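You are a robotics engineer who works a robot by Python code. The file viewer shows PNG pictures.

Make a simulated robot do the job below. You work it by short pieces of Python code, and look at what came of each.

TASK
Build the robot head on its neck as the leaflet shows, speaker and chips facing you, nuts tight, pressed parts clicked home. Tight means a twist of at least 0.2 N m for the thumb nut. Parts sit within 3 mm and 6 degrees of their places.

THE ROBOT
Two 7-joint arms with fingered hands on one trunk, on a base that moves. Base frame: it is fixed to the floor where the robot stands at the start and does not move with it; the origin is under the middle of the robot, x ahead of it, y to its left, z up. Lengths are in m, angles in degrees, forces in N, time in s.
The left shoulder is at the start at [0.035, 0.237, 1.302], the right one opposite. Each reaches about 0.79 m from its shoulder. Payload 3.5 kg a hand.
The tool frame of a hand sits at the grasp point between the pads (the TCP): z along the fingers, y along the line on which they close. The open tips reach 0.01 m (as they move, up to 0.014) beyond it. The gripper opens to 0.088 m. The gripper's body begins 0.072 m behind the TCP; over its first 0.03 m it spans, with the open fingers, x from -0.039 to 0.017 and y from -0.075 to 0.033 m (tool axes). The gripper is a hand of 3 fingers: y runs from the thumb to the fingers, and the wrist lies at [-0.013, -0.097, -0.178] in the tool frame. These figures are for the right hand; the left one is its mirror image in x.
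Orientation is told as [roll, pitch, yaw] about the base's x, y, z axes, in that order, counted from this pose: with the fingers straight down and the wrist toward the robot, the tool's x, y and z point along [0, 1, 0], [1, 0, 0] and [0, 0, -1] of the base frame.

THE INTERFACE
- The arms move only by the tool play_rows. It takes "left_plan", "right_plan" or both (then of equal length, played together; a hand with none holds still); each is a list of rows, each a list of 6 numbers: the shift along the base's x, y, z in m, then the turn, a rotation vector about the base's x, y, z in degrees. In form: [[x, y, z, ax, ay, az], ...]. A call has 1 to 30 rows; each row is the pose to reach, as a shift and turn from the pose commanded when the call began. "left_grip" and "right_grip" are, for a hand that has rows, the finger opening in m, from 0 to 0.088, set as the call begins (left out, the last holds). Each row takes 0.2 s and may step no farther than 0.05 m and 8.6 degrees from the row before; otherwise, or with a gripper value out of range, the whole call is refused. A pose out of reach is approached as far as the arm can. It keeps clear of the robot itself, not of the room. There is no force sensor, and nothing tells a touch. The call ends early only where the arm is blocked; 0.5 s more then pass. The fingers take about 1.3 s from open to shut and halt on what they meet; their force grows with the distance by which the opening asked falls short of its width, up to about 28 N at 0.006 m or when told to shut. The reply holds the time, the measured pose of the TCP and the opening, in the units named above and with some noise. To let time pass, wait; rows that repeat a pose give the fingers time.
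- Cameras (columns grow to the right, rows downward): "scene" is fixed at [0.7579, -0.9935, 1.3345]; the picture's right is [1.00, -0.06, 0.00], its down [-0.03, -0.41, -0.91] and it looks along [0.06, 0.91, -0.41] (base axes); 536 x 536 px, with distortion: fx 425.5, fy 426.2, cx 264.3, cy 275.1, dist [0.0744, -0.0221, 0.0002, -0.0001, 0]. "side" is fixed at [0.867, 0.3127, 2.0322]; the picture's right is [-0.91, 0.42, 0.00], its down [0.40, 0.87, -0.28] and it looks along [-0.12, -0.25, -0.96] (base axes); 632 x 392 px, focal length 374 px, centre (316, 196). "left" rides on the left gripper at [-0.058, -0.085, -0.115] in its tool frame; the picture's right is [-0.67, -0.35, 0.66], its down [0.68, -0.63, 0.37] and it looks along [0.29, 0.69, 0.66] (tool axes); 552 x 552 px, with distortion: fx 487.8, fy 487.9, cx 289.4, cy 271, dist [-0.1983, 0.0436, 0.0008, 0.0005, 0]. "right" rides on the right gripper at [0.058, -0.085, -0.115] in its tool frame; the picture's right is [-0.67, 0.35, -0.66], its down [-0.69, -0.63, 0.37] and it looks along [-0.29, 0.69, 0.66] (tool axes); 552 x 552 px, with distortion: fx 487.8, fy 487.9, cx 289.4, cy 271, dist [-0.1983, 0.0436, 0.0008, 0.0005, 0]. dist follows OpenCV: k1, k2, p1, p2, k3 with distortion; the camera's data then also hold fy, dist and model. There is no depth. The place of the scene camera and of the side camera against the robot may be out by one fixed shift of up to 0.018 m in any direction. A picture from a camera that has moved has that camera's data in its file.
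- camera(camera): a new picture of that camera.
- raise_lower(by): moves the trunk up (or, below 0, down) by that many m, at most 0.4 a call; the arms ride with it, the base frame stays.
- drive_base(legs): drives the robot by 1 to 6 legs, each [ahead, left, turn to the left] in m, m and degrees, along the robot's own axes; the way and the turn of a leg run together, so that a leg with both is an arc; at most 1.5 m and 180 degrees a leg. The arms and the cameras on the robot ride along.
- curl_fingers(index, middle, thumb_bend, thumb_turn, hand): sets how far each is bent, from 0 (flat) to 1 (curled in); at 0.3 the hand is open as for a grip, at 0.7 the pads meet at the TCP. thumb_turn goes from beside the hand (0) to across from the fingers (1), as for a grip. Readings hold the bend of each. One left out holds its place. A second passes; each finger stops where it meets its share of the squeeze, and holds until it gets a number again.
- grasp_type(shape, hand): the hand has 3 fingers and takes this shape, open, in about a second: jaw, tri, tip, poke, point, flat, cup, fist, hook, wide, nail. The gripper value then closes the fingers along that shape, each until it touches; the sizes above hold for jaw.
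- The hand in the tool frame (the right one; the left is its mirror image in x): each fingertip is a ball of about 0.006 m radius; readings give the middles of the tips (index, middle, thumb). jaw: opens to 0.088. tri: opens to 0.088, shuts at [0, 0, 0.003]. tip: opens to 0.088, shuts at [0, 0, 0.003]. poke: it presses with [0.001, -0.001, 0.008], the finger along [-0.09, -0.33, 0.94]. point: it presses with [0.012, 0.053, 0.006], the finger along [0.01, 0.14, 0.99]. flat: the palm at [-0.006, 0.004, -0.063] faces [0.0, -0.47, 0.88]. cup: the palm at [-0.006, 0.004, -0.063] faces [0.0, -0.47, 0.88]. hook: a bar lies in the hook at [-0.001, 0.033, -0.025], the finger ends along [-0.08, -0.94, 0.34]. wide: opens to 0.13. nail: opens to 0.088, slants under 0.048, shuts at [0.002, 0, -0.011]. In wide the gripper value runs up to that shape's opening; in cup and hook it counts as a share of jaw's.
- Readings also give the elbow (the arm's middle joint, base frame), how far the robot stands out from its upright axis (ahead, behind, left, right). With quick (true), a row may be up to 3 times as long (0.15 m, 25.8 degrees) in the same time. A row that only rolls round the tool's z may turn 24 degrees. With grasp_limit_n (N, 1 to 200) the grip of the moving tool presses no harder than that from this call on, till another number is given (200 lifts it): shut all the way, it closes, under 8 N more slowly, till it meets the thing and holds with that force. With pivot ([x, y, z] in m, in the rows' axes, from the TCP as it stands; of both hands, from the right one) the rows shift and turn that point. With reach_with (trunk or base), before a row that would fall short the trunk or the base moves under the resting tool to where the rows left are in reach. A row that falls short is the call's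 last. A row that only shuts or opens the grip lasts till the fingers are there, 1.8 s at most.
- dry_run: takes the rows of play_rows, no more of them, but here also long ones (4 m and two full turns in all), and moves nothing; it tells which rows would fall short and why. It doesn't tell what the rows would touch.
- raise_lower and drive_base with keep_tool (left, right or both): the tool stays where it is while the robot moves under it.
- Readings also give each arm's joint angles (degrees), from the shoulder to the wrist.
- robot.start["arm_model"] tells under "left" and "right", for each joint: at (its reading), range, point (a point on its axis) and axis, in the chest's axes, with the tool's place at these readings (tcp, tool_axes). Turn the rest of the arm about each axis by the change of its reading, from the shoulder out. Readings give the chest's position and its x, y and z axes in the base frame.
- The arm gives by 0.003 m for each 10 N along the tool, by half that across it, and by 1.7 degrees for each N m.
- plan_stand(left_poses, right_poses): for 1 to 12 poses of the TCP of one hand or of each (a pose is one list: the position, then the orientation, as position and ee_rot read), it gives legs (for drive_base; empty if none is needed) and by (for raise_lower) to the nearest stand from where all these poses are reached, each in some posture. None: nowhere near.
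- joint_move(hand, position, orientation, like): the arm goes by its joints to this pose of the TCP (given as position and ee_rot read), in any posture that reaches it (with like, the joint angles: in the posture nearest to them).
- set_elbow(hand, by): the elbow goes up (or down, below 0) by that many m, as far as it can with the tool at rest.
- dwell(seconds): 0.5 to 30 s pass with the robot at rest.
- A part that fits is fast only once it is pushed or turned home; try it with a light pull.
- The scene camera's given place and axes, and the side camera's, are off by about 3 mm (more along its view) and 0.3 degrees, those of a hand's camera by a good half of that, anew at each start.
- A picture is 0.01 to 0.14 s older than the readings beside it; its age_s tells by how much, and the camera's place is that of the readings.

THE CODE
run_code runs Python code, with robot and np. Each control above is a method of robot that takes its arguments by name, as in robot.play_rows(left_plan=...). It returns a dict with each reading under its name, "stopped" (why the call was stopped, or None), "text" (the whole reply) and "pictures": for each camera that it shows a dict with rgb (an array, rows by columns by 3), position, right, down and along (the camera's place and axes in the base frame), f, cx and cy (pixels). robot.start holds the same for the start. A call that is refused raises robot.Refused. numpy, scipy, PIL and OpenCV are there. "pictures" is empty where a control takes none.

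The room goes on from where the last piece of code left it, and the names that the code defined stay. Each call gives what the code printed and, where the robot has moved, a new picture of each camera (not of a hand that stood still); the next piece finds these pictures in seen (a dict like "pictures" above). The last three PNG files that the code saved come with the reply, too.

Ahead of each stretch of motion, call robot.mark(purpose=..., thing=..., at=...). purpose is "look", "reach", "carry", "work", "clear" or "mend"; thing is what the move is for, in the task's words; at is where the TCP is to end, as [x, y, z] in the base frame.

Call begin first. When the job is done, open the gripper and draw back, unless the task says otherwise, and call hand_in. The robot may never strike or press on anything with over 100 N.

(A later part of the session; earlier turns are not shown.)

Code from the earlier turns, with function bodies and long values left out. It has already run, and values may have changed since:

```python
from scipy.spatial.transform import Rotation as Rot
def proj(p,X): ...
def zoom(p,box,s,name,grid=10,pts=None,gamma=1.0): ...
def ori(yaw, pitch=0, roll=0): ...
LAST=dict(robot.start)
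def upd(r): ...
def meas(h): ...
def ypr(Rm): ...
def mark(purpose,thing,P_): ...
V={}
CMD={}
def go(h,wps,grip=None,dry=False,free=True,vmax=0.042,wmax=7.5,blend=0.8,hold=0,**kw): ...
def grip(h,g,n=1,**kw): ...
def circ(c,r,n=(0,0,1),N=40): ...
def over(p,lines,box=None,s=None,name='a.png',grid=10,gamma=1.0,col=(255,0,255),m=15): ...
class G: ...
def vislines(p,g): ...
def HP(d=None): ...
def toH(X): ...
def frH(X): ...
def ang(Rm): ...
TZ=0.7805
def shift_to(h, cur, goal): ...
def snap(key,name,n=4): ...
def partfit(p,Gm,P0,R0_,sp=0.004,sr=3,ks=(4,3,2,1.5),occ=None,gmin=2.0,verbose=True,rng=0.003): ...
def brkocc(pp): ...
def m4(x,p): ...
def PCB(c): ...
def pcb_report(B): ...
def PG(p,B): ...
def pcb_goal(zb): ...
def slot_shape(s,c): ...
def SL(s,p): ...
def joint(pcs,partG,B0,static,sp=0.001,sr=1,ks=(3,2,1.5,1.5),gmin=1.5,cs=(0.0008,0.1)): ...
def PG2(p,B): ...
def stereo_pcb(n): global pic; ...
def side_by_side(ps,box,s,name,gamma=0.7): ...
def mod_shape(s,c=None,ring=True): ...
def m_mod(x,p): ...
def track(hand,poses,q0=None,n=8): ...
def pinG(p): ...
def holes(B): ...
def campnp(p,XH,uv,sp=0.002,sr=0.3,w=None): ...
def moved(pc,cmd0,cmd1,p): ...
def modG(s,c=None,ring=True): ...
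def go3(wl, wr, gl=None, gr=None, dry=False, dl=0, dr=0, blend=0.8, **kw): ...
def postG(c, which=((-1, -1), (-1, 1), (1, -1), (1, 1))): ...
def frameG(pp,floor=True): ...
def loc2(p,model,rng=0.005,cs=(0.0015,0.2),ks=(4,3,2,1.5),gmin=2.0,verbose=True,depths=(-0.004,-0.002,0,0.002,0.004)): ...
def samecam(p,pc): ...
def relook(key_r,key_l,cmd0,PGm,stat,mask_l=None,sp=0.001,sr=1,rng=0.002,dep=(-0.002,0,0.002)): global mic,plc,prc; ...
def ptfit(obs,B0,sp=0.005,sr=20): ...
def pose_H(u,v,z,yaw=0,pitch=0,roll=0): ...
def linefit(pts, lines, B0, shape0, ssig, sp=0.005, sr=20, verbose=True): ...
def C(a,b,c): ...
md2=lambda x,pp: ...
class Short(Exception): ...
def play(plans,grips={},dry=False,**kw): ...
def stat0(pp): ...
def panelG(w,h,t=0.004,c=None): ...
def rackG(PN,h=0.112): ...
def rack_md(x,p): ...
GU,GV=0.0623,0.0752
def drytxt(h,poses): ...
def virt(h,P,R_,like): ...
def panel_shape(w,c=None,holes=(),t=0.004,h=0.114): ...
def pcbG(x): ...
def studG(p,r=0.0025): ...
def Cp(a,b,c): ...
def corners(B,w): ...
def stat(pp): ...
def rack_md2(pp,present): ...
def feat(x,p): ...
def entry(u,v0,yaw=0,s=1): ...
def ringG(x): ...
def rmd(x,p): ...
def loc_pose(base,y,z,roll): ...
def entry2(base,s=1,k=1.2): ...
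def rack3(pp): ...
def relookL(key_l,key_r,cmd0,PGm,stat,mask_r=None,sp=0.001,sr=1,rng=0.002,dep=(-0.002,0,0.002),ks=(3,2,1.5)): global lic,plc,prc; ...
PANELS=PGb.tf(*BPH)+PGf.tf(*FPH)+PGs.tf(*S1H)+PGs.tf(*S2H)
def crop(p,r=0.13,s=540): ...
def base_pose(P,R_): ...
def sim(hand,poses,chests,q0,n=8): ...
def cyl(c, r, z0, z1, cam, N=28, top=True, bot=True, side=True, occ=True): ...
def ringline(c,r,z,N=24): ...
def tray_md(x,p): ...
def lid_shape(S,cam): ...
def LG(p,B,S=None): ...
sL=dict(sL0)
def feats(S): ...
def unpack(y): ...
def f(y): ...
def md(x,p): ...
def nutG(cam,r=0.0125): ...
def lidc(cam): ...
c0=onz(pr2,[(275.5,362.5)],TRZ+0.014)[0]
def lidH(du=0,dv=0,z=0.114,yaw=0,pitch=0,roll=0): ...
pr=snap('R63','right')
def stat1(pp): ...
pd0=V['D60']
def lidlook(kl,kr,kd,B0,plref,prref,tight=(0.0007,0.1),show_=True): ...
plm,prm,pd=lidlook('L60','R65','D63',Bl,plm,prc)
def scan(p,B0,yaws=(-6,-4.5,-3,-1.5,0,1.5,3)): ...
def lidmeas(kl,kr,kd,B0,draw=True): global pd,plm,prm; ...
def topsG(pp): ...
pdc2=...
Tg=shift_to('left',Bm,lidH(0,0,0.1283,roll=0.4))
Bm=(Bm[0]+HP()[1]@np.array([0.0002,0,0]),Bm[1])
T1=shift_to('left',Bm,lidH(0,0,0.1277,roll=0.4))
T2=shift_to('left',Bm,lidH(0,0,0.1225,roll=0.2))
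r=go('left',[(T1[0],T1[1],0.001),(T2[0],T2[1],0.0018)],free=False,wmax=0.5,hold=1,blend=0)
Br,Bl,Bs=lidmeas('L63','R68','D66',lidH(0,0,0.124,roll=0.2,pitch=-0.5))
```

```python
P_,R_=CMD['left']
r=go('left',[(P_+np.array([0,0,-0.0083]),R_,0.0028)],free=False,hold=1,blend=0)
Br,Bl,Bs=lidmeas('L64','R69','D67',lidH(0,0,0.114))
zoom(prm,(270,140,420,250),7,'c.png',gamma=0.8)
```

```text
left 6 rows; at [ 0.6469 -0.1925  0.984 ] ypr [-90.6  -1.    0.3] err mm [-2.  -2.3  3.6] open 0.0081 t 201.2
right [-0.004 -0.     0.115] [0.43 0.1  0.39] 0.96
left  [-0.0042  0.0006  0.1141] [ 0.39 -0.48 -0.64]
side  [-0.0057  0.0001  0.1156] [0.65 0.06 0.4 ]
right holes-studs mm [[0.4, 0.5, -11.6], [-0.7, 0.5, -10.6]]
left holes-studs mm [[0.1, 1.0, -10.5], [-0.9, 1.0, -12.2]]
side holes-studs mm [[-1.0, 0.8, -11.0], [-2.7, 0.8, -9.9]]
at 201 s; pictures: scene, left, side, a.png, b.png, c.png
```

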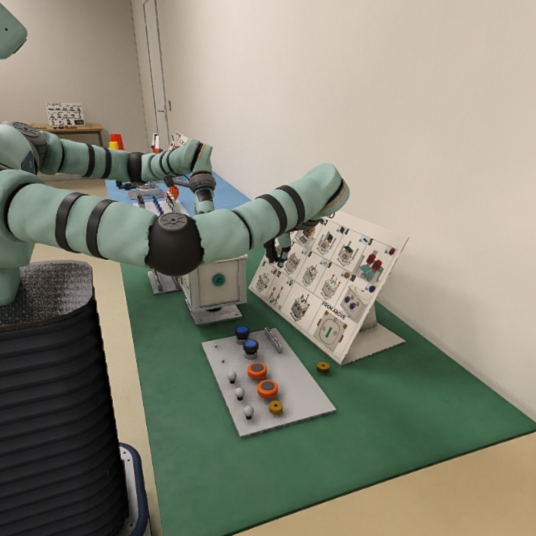

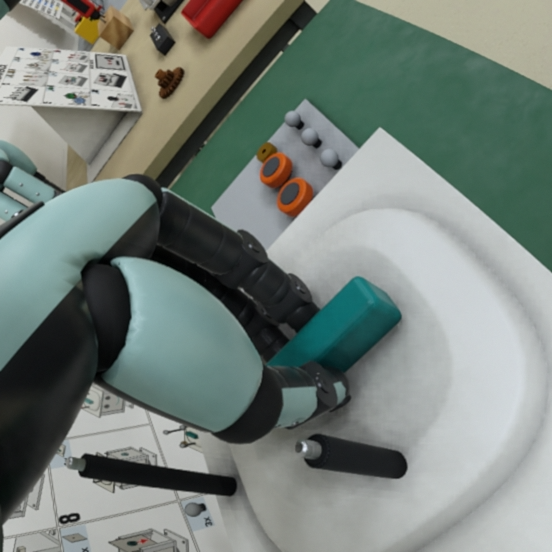

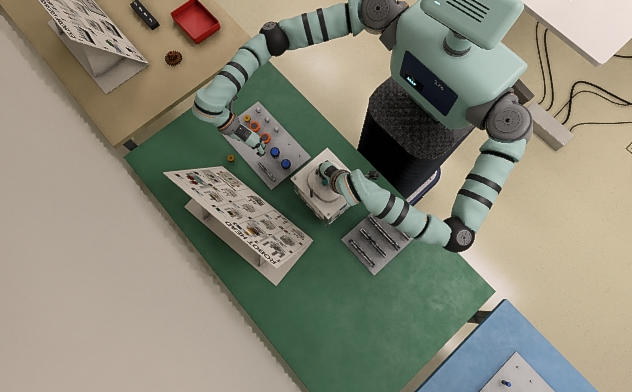

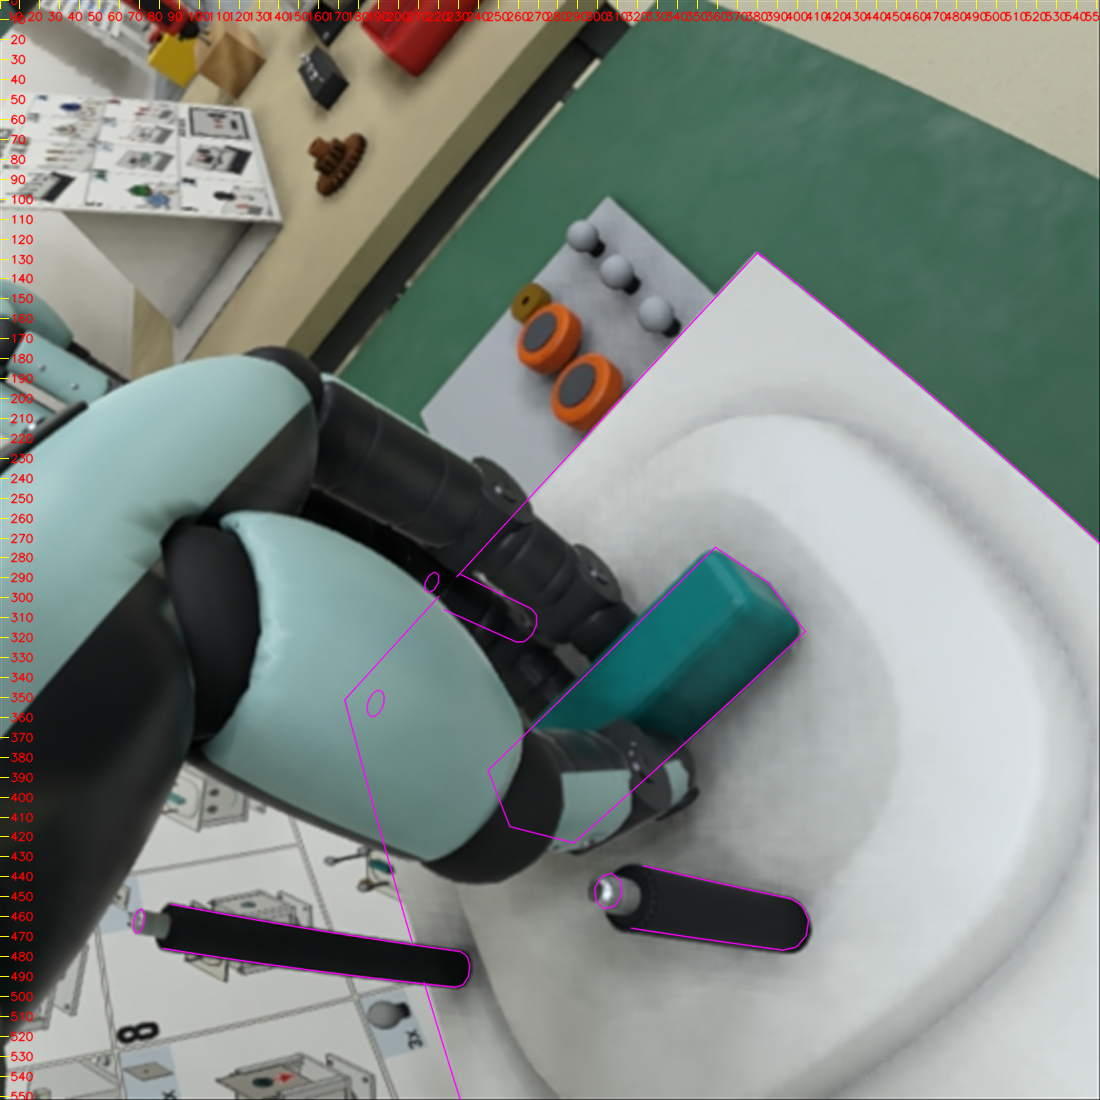

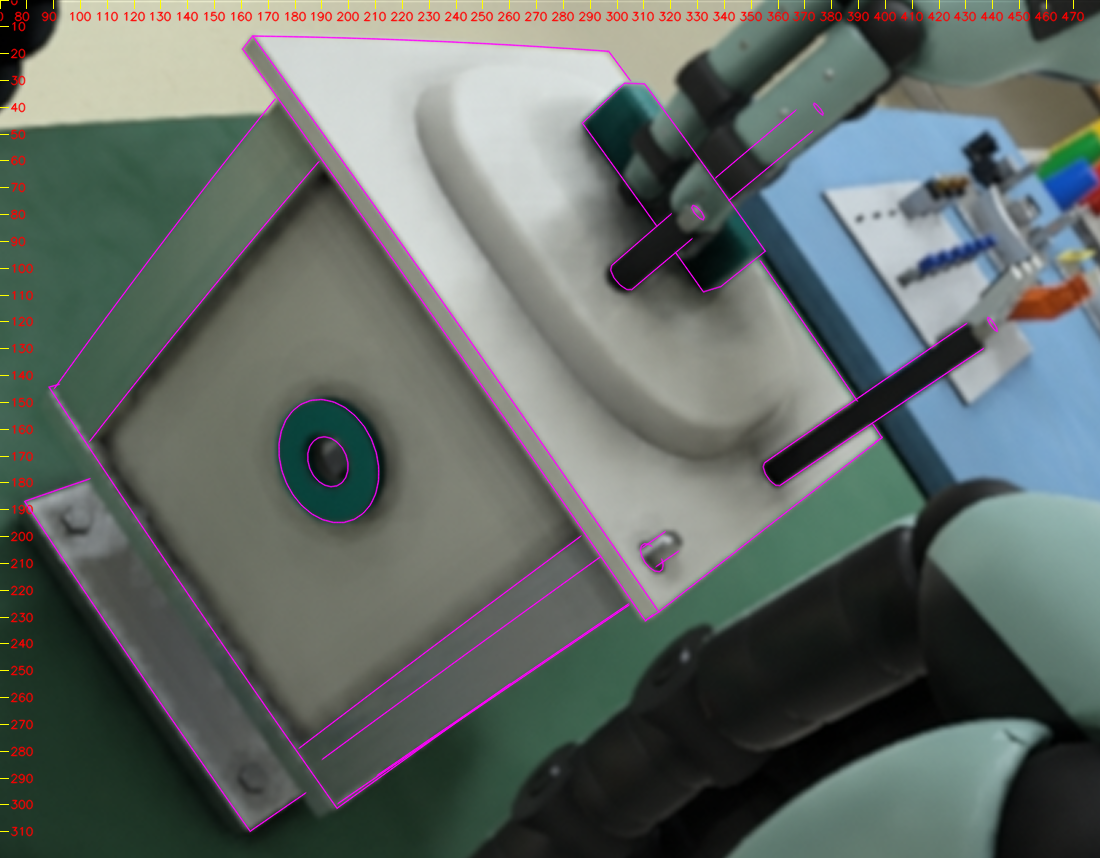

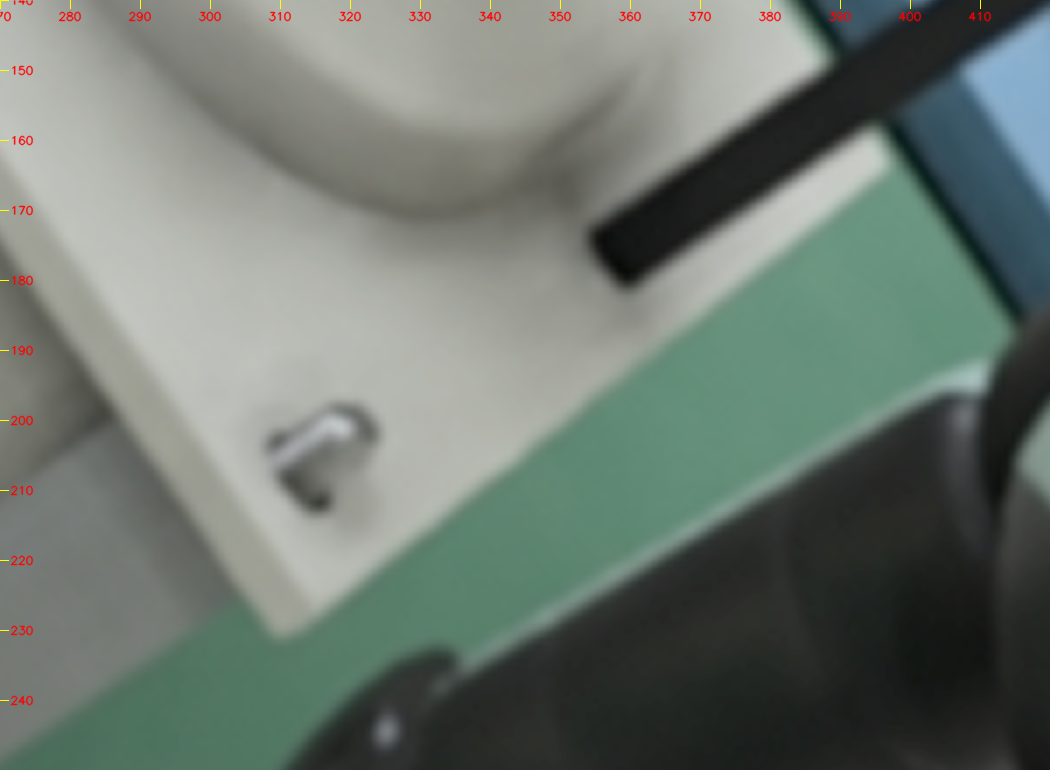

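```python
LIDH=lidH(0,0,0.1143)
def studs2(pp):
    g=G(); c=toH(pp['position'])
    for s in(-1,1): g=g+cyl((GU,s*GV),0.003,0.1183,0.126,c,N=10,bot=False,top=False,occ=False)
    return g.tf(*HP())
def extG(pp):
    g=frameG(pp)+PANELS; return g+LG(pp,LIDH)+studs2(pp)
pl=V['L64']
for k,(Pv,Rv) in enumerate([(np.array([0.79,0.03,0.975]),ori(-118,-25)),(np.array([0.80,0.02,0.96]),ori(-125,-30)),(np.array([0.78,0.03,0.955]),ori(-112,-25,0))]):
    vl=virt('left',Pv,Rv,pl); print(vl['position'],vl['along'],proj(vl,np.array([frH([GU,s*GV,0.126]) for s in(1,-1)])).round(0))
    over(vl,vislines(vl,extG(vl)),box=(0,0,552,552),name='abc'[k]+'.png',s=1.3)
    P0,R0=CMD['left']
    r=go('left',[(P0+np.array([0,0,0.06]),R0),(np.array([0.70,-0.03,1.04]),ori(-100,-10)),(Pv,Rv)],free=False,dry=True)
```

```text
[0.7979 0.1714 1.0411] [-0.1748 -0.937  -0.3024] [[297. 223.]
 [237. 232.]]
left hand would fall short: row 11, 12, 13, 14, 15, 16, 17, 18, 19, 20, 21, 22, 23, 24, 25, 26, 27, 28 (row 11: joint 5 at its end (1 is at the shoulder); short by 0.013 m and 9.0 degrees; the last pose is in reach with the trunk moved by -0.1 m; with reach_with the robot looks for a place from which the rows are in reach)
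left fingertips at the last pose, as now bent (base frame): [[0.74, 0.243, 0.978], [0.755, 0.24, 0.979], [0.75, 0.262, 0.97]]
[0.8281 0.1637 1.0147] [-0.3008 -0.9275 -0.222 ] [[290. 230.]
 [229. 260.]]
left hand would fall short: row 10, 11, 12, 13, 14, 15, 16, 17, 18, 19, 20, 21, 22, 23, 24, 25, 26, 27 (row 10: joint 5 at its end (1 is at the shoulder); short by 0.004 m and 3.0 degrees; the last pose is in reach with the trunk moved by -0.2 m; with reach_with the robot looks for a place from which the rows are in reach)
left fingertips at the last pose, as now bent (base frame): [[0.751, 0.237, 0.964], [0.766, 0.233, 0.965], [0.763, 0.254, 0.955]]
[0.7731 0.1715 1.0211] [-0.0759 -0.9502 -0.3024] [[281. 195.]
 [236. 200.]]
left hand would fall short: row 10, 11, 12, 13, 14, 15, 16, 17, 18, 19, 20, 21, 22, 23, 24, 25, 26, 27, 28 (row 10: joint 5 at its end (1 is at the shoulder); short by 0.006 m and 4.0 degrees; the last pose is in reach with the trunk moved by -0.15 m; with reach_with the robot looks for a place from which the rows are in reach)
left fingertips at the last pose, as now bent (base frame): [[0.731, 0.239, 0.958], [0.747, 0.238, 0.959], [0.739, 0.259, 0.95]]
at 201 s; pictures: scene, side, a.png, b.png, c.png
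```

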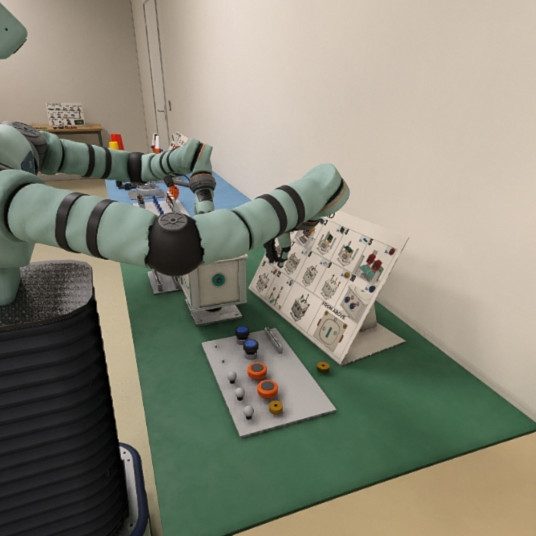

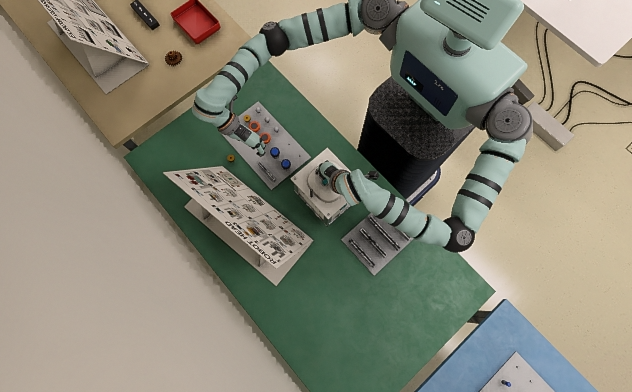

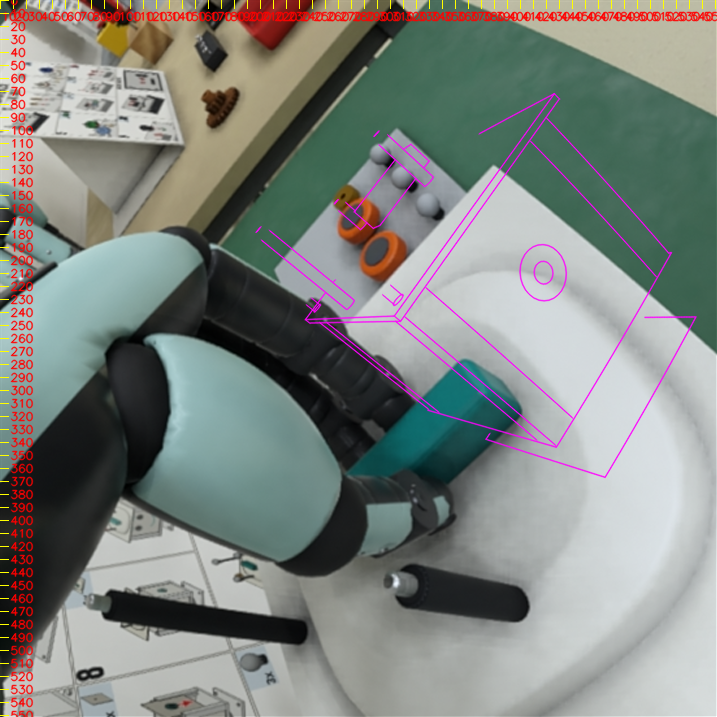

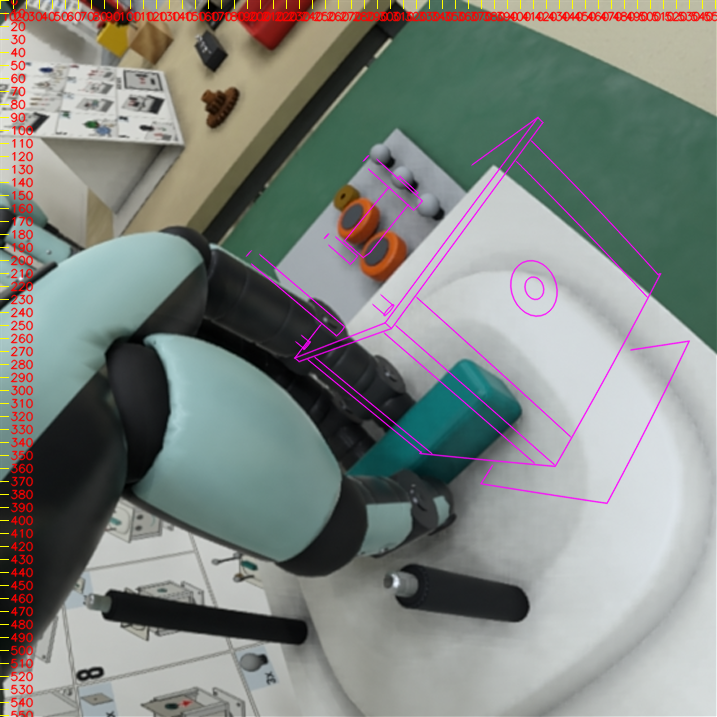

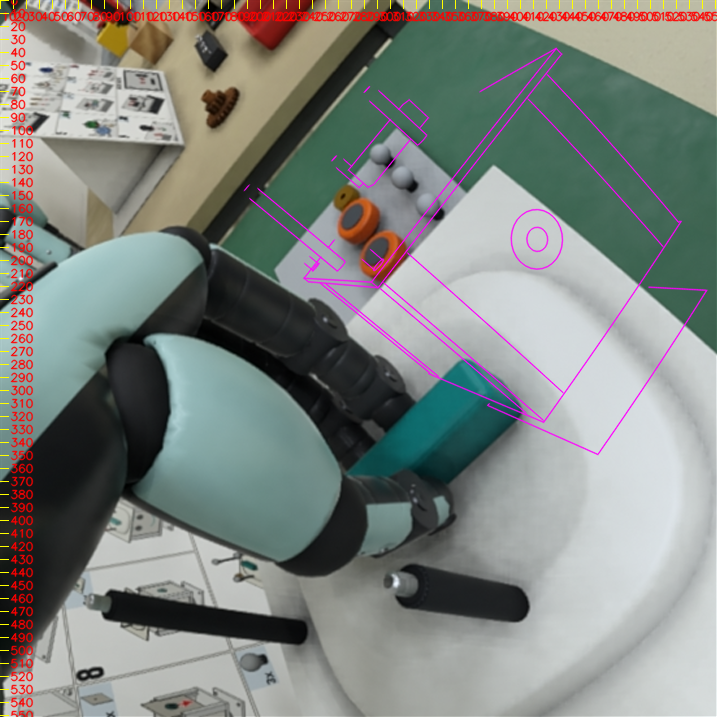

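```python
P0,R0=CMD['left']
for k,(Pv,Rv) in enumerate([(np.array([0.77,0.0,0.91]),ori(-108,-10)),(np.array([0.775,0.0,0.92]),ori(-112,-14)),(np.array([0.76,-0.01,0.915]),ori(-102,-14,0))]):
    vl=virt('left',Pv,Rv,pl); print(vl['position'],vl['along'],proj(vl,np.array([frH([GU,s*GV,0.126]) for s in(1,-1)])).round(0))
    over(vl,vislines(vl,extG(vl)),box=(0,0,552,552),name='abc'[k]+'.png',s=1.3)
    r=go('left',[(P0+np.array([0,0,0.06]),R0),(np.array([0.68,-0.05,1.04]),ori(-95,-3)),(Pv,Rv)],free=False,dry=True)
Pf=np.array([0.812,-0.522,TZ+0.0125])
for yw in(60,45):
    r=go('right',[(Pf+np.array([-0.01,0.01,0.08]),ori(yw)),(Pf,ori(yw))],free=False,dry=True)
```

```text
[0.8803 0.0469 1.0103] [-0.7944 -0.1577 -0.5866] [[ 32. 507.]
 [-21. 707.]]
left hand would fall short: row 10, 11, 12, 13, 14, 15, 16, 17, 18, 19, 20, 21 (row 10: joint 5 at its end (1 is at the shoulder); short by 0.003 m and 3.0 degrees; the last pose is in reach with the trunk moved by -0.2 m; with reach_with the robot looks for a place from which the rows are in reach)
left fingertips at the last pose, as now bent (base frame): [[0.727, 0.223, 0.908], [0.727, 0.208, 0.911], [0.749, 0.217, 0.91]]
[0.8909 0.0454 1.0146] [-0.8184 -0.1389 -0.5576] [[ 73. 522.]
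 [ 36. 724.]]
left hand would fall short: row 10, 11, 12, 13, 14, 15, 16, 17, 18, 19, 20, 21 (row 10: joint 5 at its end (1 is at the shoulder); short by 0.004 m and 2.0 degrees; the last pose is in reach with the trunk moved by -0.2 m; with reach_with the robot looks for a place from which the rows are in reach)
left fingertips at the last pose, as now bent (base frame): [[0.732, 0.225, 0.917], [0.731, 0.21, 0.922], [0.754, 0.217, 0.92]]
[0.8663 0.0548 1.0096] [-0.7819 -0.2789 -0.5576] [[ 67. 485.]
 [ 27. 653.]]
left hand would fall short: row 11, 12, 13, 14, 15, 16, 17, 18, 19, 20, 21 (row 11: joint 5 at its end (1 is at the shoulder); short by 0.011 m and 9.0 degrees; the last pose is in reach with the trunk moved by -0.15 m; with reach_with the robot looks for a place from which the rows are in reach)
left fingertips at the last pose, as now bent (base frame): [[0.72, 0.209, 0.912], [0.721, 0.194, 0.917], [0.742, 0.205, 0.915]]
every row is in reach
right fingertips at the last pose, as now bent (base frame): [[0.939, -0.27, 0.791], [0.936, -0.284, 0.792], [0.914, -0.269, 0.792]]
every row is in reach
right fingertips at the last pose, as now bent (base frame): [[0.939, -0.273, 0.791], [0.932, -0.286, 0.792], [0.915, -0.266, 0.792]]
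at 201 s; pictures: scene, side, a.png, b.png, c.png
```

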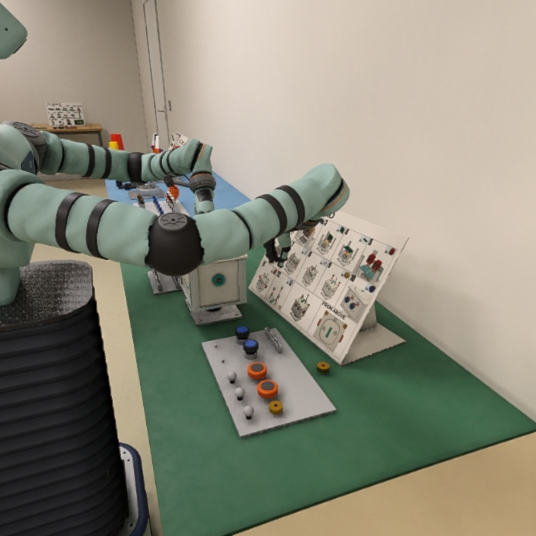

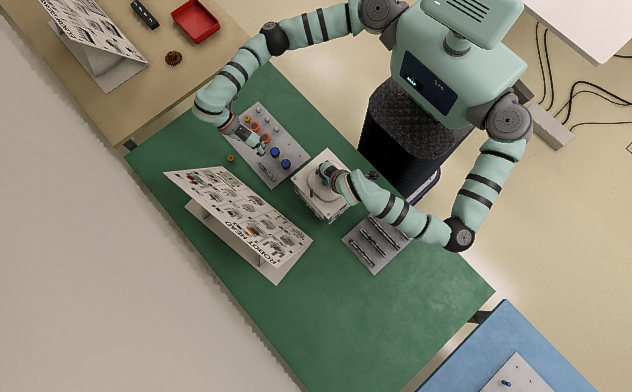

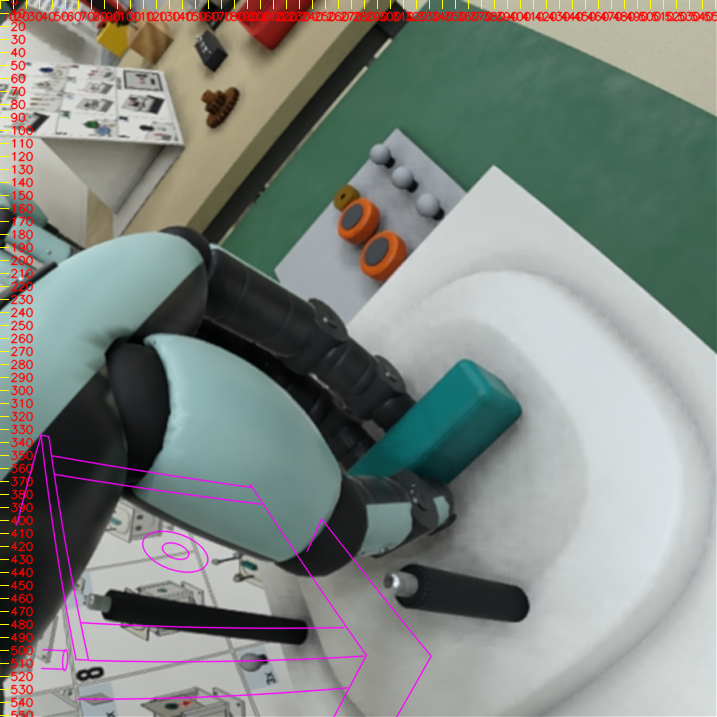

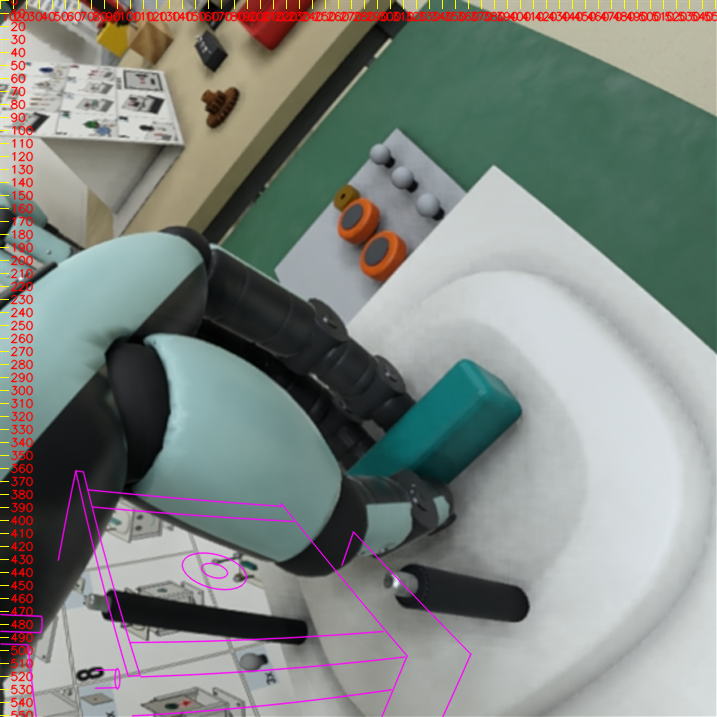

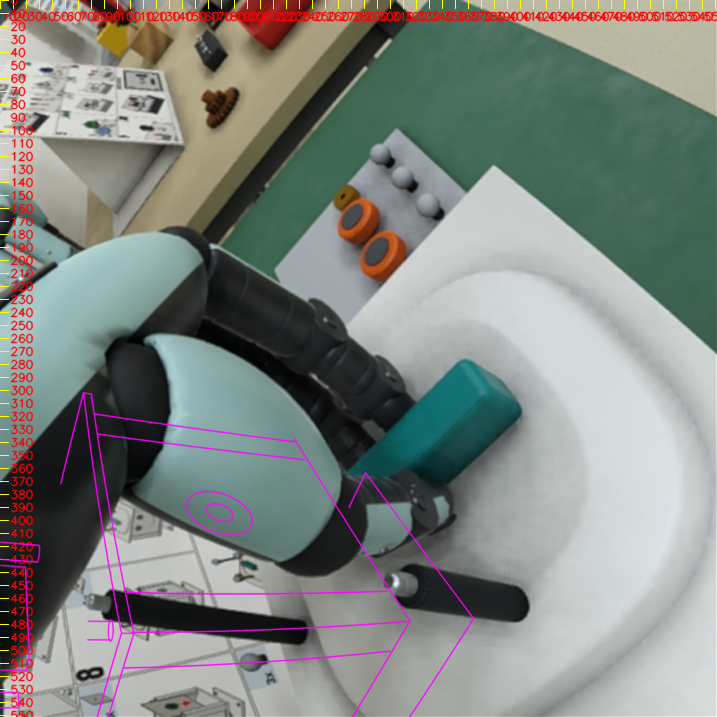

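```python
import types,builtins
def gnames(co):
    s=set(co.co_names)
    for c in co.co_consts:
        if isinstance(c,types.CodeType): s|=gnames(c)
    return s
core=['ori','ypr','meas','show','sync','mark','go','go3','go2','play','_play0','grip','drytxt','upd','snap','zoom','over','vislines','proj','ray','onz','onplane','tri','circ','sph','virt','moved','samecam','polymask','stat','loc2','campnp','gfit','partfit','ptfit','joint','rel','comp','inv','campose','ang','tcp_of','tcp_for','shift_to','pose_H','toH','frH','HP','legto','track','sim','base_pose','coarse','dense','sample']
seenf=set(); used={}
st=list(core)
while st:
    n=st.pop()
    if n in seenf: continue
    seenf.add(n); f_=globals().get(n)
    if isinstance(f_,types.FunctionType) and f_.__globals__ is globals():
        import dis
        def loads(co):
            s={i.argval for i in dis.get_instructions(co) if i.opname=='LOAD_GLOBAL'}
            for c in co.co_consts:
                if isinstance(c,types.CodeType): s|=loads(c)
            return s
        for g_ in loads(f_.__code__):
            if g_ in globals():
                v=globals()[g_]
                if isinstance(v,types.FunctionType): st.append(g_)
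                elif not isinstance(v,types.ModuleType): used.setdefault(g_,[]).append(n)
print(used); print(sorted(seenf))
```

```text
{'Rot': ['sample', 'dense', 'base_pose', 'sim', 'ypr', 'Ry', 'ik', 'fk', 'Rz', 'track', 'rpy2R', 'Rx', 'ang', 'posx', 'adj', 'ptfit', 'loc2', 'calib', 'rows_of'], 'Slerp': ['dense', 'sim', 'track'], 'Z': ['coarse', 'studG'], 'R0': ['base_pose', 'ypr', 'rpy2R', 'ori'], 'RT': ['base_pose', 'meas', 'chestT', 'legto', 'toT', 'rows_of', 'show', 'mark'], 'AM': ['ik', 'fk'], 'LAST': ['track', 'meas', 'chestT', 'legto', 'snap', 'upd', 'grip', 'show', 'go'], 'TY': ['legto', 'show'], 'HD': ['HP', 'frameG'], 'HY': ['pose_H'], 'CMD': ['shift_to', 'snap', 'drytxt', 'grip', '_play0', 'go2', 'sync', 'go3', 'go'], 'OFF': ['tcp_for', 'tcp_of', 'virt'], 'PANELS': ['stat'], 'PCBS': ['stat1'], 'MBH': ['stat1'], 'BRK': ['stat1'], 'BK': ['stat1'], 'MG': ['stat1'], 'MAH': ['stat1'], 'INSIDE': ['stat1'], 'GU': ['studG'], 'GV': ['studG'], 'G': ['studG', 'postG'], 'PH': ['postG'], 'PU': ['postG'], 'PV': ['postG'], 'V': ['snap'], 'FIX': ['snap'], 'robot': ['cam', 'drytxt', 'play', '_play0', 'mark'], 'OFF0': ['calib'], 'CAL': ['calib'], 'LOG': ['upd'], 'Short': ['play']}
['HP', 'KD', 'RC', 'Rx', 'Ry', 'Rz', '_play0', 'adj', 'ang', 'base_pose', 'calib', 'cam', 'campnp', 'campose', 'chestT', 'circ', 'coarse', 'comp', 'dense', 'drytxt', 'edge_search', 'fk', 'frH', 'frameG', 'gaussian_filter1d', 'gfit', 'go', 'go2', 'go3', 'grads', 'grip', 'handmask', 'ik', 'inv', 'joint', 'least_squares', 'legto', 'loc2', 'map_coordinates', 'mark', 'meas', 'moved', 'onplane', 'onz', 'ori', 'over', 'partfit', 'play', 'polymask', 'pose_H', 'postG', 'posx', 'prep', 'proj', 'ptfit', 'ray', 'rect', 'rel', 'rim', 'rows_of', 'rpy2R', 'samecam', 'sample', 'shift_to', 'show', 'sim', 'snap', 'sph',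 'stat', 'stat1', 'studG', 'sync', 'tcp_for', 'tcp_of', 'toH', 'toT', 'track', 'tri', 'upd', 'virt', 'visible', 'vislines', 'ypr', 'zoom']
at 201 s; pictures: none, as the robot has not moved
```

```python
R0=np.array([[0,1,0],[1,0,0],[0,0,-1.]]).T
_KEEP={k:np.array(globals()[k]).copy() for k in('R0','RT','Z','TY','HY','GU','GV','TZ','TRZ')}
_play1=play
def play(plans,grips={},dry=False,**kw):
    for k_,v_ in _KEEP.items(): assert np.allclose(globals()[k_],v_),k_
    return _play1(plans,grips,dry,**kw)
print(ypr(meas('left')[1]),ypr(CMD['left'][1]),ypr(meas('right')[1]),ypr(CMD['right'][1]))
Pa,Ra=CMD['left']
for k,(Pv,Rv) in enumerate([(np.array([0.77,0.0,0.91]),ori(-108,-10)),(np.array([0.78,0.03,0.955]),ori(-112,-25,0)),(np.array([0.775,0.0,0.93]),ori(-112,-22,0))]):
    vl=virt('left',Pv,Rv,pl); print(vl['position'],vl['along'],proj(vl,np.array([frH([GU,s*GV,0.126]) for s in(1,-1)])).round(0))
    over(vl,vislines(vl,extG(vl)),box=(0,0,552,552),name='abc'[k]+'.png',s=1.3)
    r=go('left',[(Pa+np.array([0,0,0.06]),Ra),(np.array([0.68,-0.05,1.04]),ori(-95,-3)),(Pv,Rv)],free=False,dry=True)
for yw in(60,45):
    r=go('right',[(Pf+np.array([-0.01,0.01,0.08]),ori(yw)),(Pf,ori(yw))],free=False,dry=True)
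```

```text
[-90.6  -1.    0.3] [-90.4957  -0.6918   0.7048] [105.9  -5.1   0.1] [106.  -5.  -0.]
[0.7466 0.1202 1.0071] [ 0.0244 -0.8492 -0.5274] [[179. 107.]
 [135. 105.]]
every row is in reach
left fingertips at the last pose, as now bent (base frame): [[0.731, 0.207, 0.91], [0.747, 0.207, 0.911], [0.737, 0.229, 0.908]]
[0.7731 0.1715 1.0211] [-0.0759 -0.9502 -0.3024] [[281. 195.]
 [236. 200.]]
left hand would fall short: row 10, 11, 12 (row 10: joint 5 at its end (1 is at the shoulder); short by 0.007 m and 1.0 degrees; the last pose is in reach with the trunk moved by -0.15 m; with reach_with the robot looks for a place from which the rows are in reach)
left fingertips at the last pose, as now bent (base frame): [[0.731, 0.239, 0.958], [0.747, 0.238, 0.959], [0.739, 0.259, 0.95]]
[0.7667 0.1381 1.0028] [-0.0695 -0.9343 -0.3495] [[246. 164.]
 [202. 175.]]
left hand would fall short: row 11, 12 (row 11: the arm is stretched; short by 0.012 m and 2.0 degrees; the last pose is in reach with the trunk moved by -0.15 m; with reach_with the robot looks for a place from which the rows are in reach)
left fingertips at the last pose, as now bent (base frame): [[0.735, 0.209, 0.933], [0.751, 0.208, 0.933], [0.743, 0.229, 0.926]]
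every row is in reach
right fingertips at the last pose, as now bent (base frame): [[0.924, -0.259, 0.791], [0.938, -0.262, 0.792], [0.923, -0.285, 0.792]]
every row is in reach
right fingertips at the last pose, as now bent (base frame): [[0.928, -0.259, 0.791], [0.94, -0.266, 0.792], [0.92, -0.283, 0.792]]
at 201 s; pictures: scene, side, a.png, b.png, c.png
```

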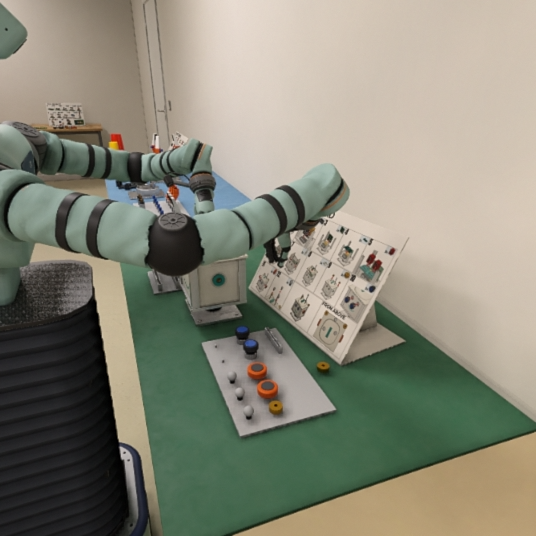

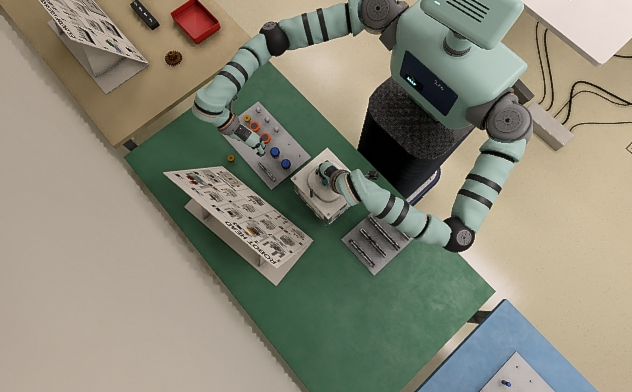

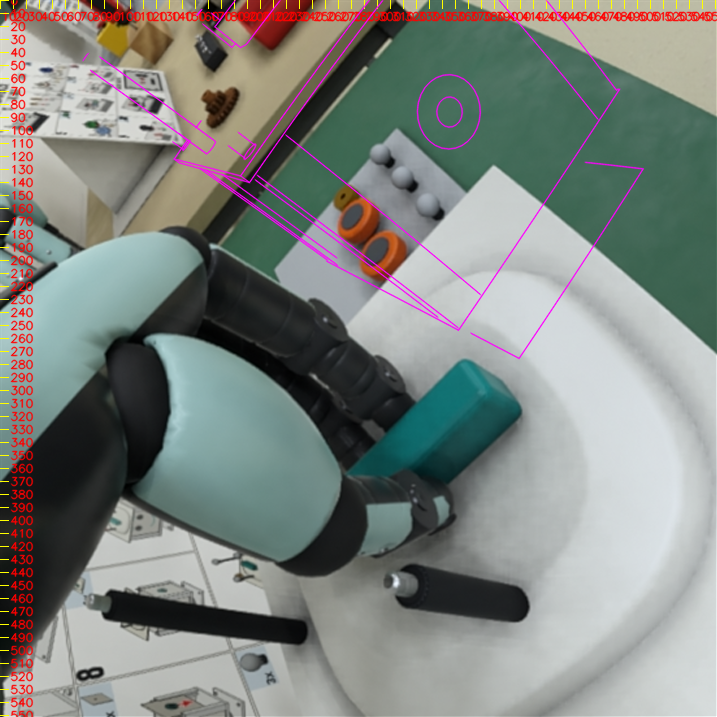

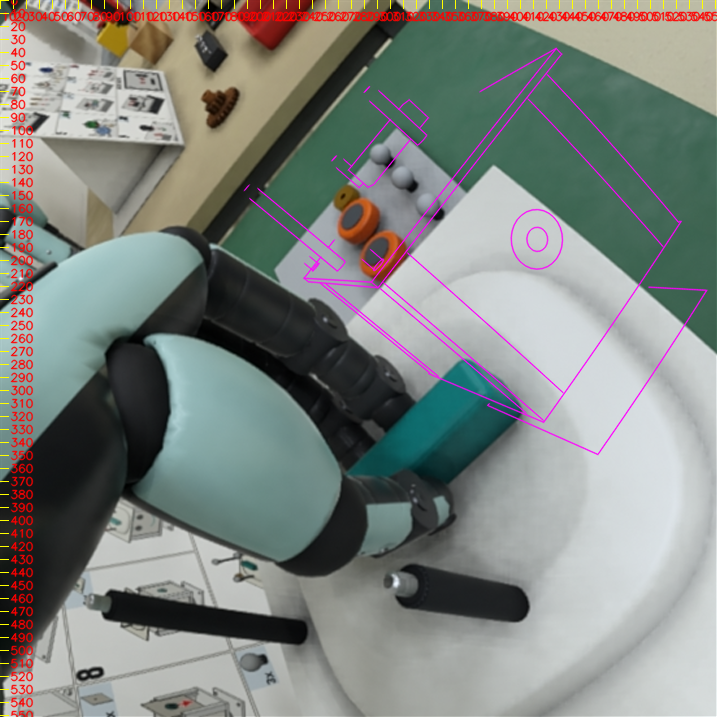

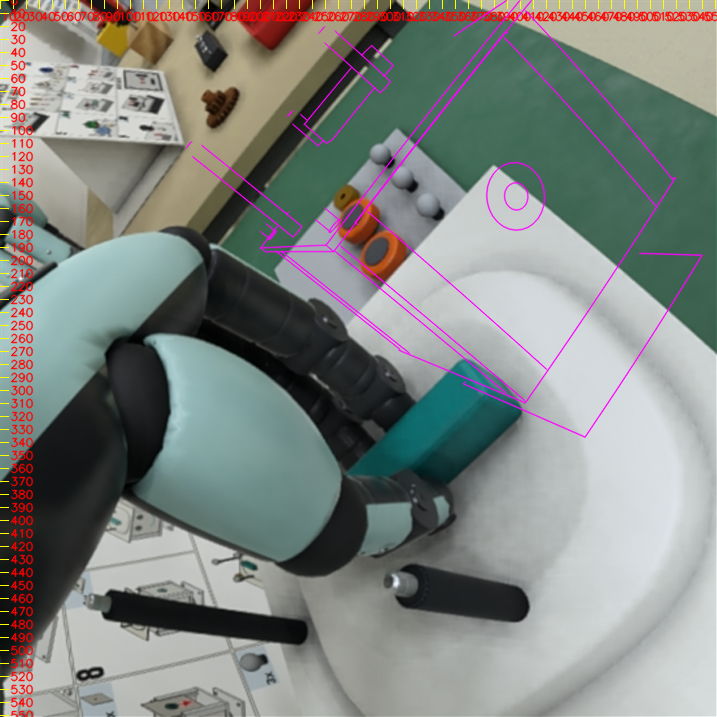

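```python
VL=(np.array([0.788,0.0,0.917]),ori(-112,-9))
Pa,Ra=CMD['left']
wl=[(Pa+np.array([0,0,0.012]),Ra,0.012),(Pa+np.array([0,0,0.062]),Ra,0.03),(np.array([0.68,-0.06,1.04]),ori(-95,-3)),(np.array([0.765,-0.005,0.97]),ori(-108,-7)),(VL[0],VL[1],0.03)]
wr=[(Pf+np.array([-0.012,0.0,0.07]),ori(58))]
r=go3(wl,wr,dry=True); assert 'every row' in r['text']
mark('clear','lid',VL[0])
r=grip('left',0.019,n=1)
r=upd(robot.grasp_type(shape='tri',hand='right')); print(LAST['right_fingertips'],LAST['right_opening'],LAST['right_shape'])
mark('mend','fallen thumb nut',Pf)
r=go3(wl,wr,gr=0.034)
print(LAST['right_fingertips'],LAST['right_opening'],LAST['right_shape'])
pl=snap('L65','left'); pr=snap('R70','right')
over(pl,vislines(pl,extG(pl)),box=(0,0,552,400),name='a.png')
c0=np.array([0.812,-0.522,TZ])
over(pr,vislines(pr,nutG(pr['position']-c0).tf(c0,np.eye(3))),m=50,name='b.png',gamma=0.7)
```

```text
left hand would fall short: row 13, 14 (row 13: the arm is stretched; short by 0.009 m and 1.0 degrees; the last pose is in reach with the trunk moved by -0.1 m; with reach_with the robot looks for a place from which the rows are in reach)
left fingertips at the last pose, as now bent (base frame): [[0.747, 0.213, 0.917], [0.763, 0.211, 0.918], [0.755, 0.234, 0.915]]
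right fingertips at the last pose, as now bent (base frame): [[0.913, -0.262, 0.861], [0.927, -0.266, 0.862], [0.911, -0.288, 0.862]]
Traceback (most recent call last):
  File "code174", line 5, in <module>
    r=go3(wl,wr,dry=True); assert 'every row' in r['text']
                                  ^^^^^^^^^^^^^^^^^^^^^^^^
AssertionError
at 201 s; pictures: scene, side
```

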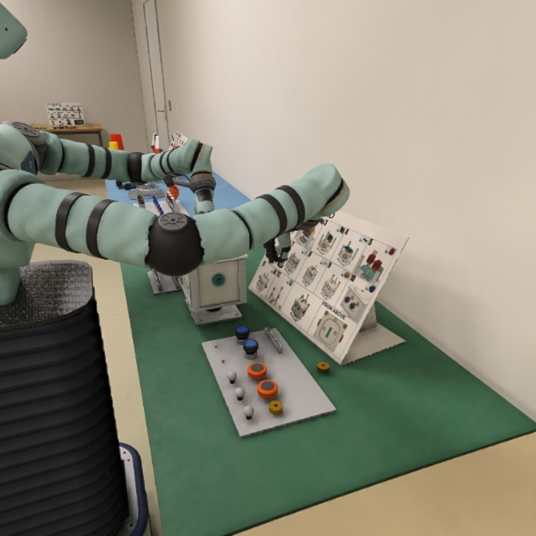

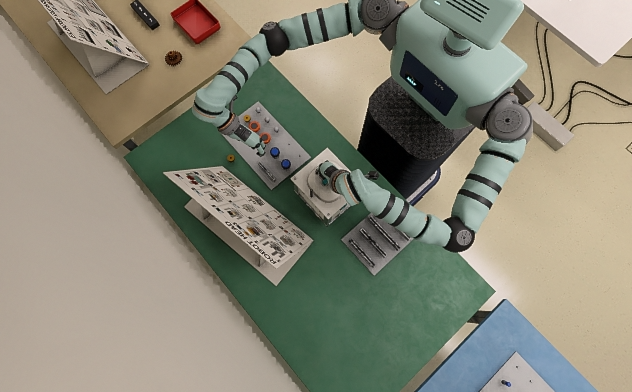

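```python
VL=(np.array([0.775,0.0,0.92]),ori(-110,-9))
Pa,Ra=CMD['left']
wl=[(Pa+np.array([0,0,0.012]),Ra,0.012),(Pa+np.array([0,0,0.062]),Ra,0.03),(np.array([0.68,-0.06,1.04]),ori(-95,-3)),(np.array([0.755,-0.005,0.97]),ori(-107,-7)),(VL[0],VL[1],0.03)]
wr=[(Pf+np.array([-0.012,0.0,0.07]),ori(58))]
r=go3(wl,wr,dry=True); assert 'every row' in r['text']
mark('clear','lid',VL[0])
r=grip('left',0.019,n=1)
r=upd(robot.grasp_type(shape='tri',hand='right')); print(LAST['right_fingertips'],LAST['right_opening'],LAST['right_shape'])
mark('mend','fallen thumb nut',Pf)
r=go3(wl,wr,gr=0.034)
print(LAST['right_fingertips'],LAST['right_opening'],LAST['right_shape'])
pl=snap('L65','left'); pr=snap('R70','right')
over(pl,vislines(pl,extG(pl)),box=(0,0,552,400),name='a.png')
c0=np.array([0.812,-0.522,TZ])
over(pr,vislines(pr,nutG(pr['position']-c0).tf(c0,np.eye(3))),m=50,name='b.png',gamma=0.7)
```

```text
every row is in reach
left fingertips at the last pose, as now bent (base frame): [[0.735, 0.209, 0.92], [0.751, 0.208, 0.921], [0.742, 0.231, 0.918]]
right fingertips at the last pose, as now bent (base frame): [[0.913, -0.262, 0.861], [0.927, -0.266, 0.862], [0.911, -0.288, 0.862]]
left open 0.02 at [ 0.6468 -0.1925  0.9839] ypr [-90.6  -0.9   0.3] tips [[-0.0051, 0.0151, 0.004], [0.0104, 0.0136, 0.0035], [-0.0003, -0.0183, 0.0021]] t 202.7
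[[0.0073, 0.0486, 0.0035], [-0.0074, 0.0492, 0.0034], [0.0003, -0.0495, 0.0007]] 0.0807 tri
12 rows
left [ 0.7729 -0.0009  0.9202] ypr [-110.    -9.3   -0.4] open 0.0195 q [73.0, 32.9, -40.9, 35.2, 146.7, -120.3, -56.3] elb [0.538 0.133 1.101]
right [ 0.7977 -0.5238  0.8665] ypr [58.   0.   0.3] open 0.0319 q [53.7, 54.0, -37.4, 56.3, 120.7, -77.6, -37.6] elb [ 0.472 -0.618  1.072]
t 207.7 base [ 0.1955 -0.1847] 0.6 chest [ 0.2054 -0.186   1.17  ]
[[0.0075, 0.0222, 0.0033], [-0.0064, 0.0225, 0.003], [-0.0004, -0.023, 0.0023]] 0.0319 tri
at 208 s; pictures: scene, right, left, side, a.png, b.png
```

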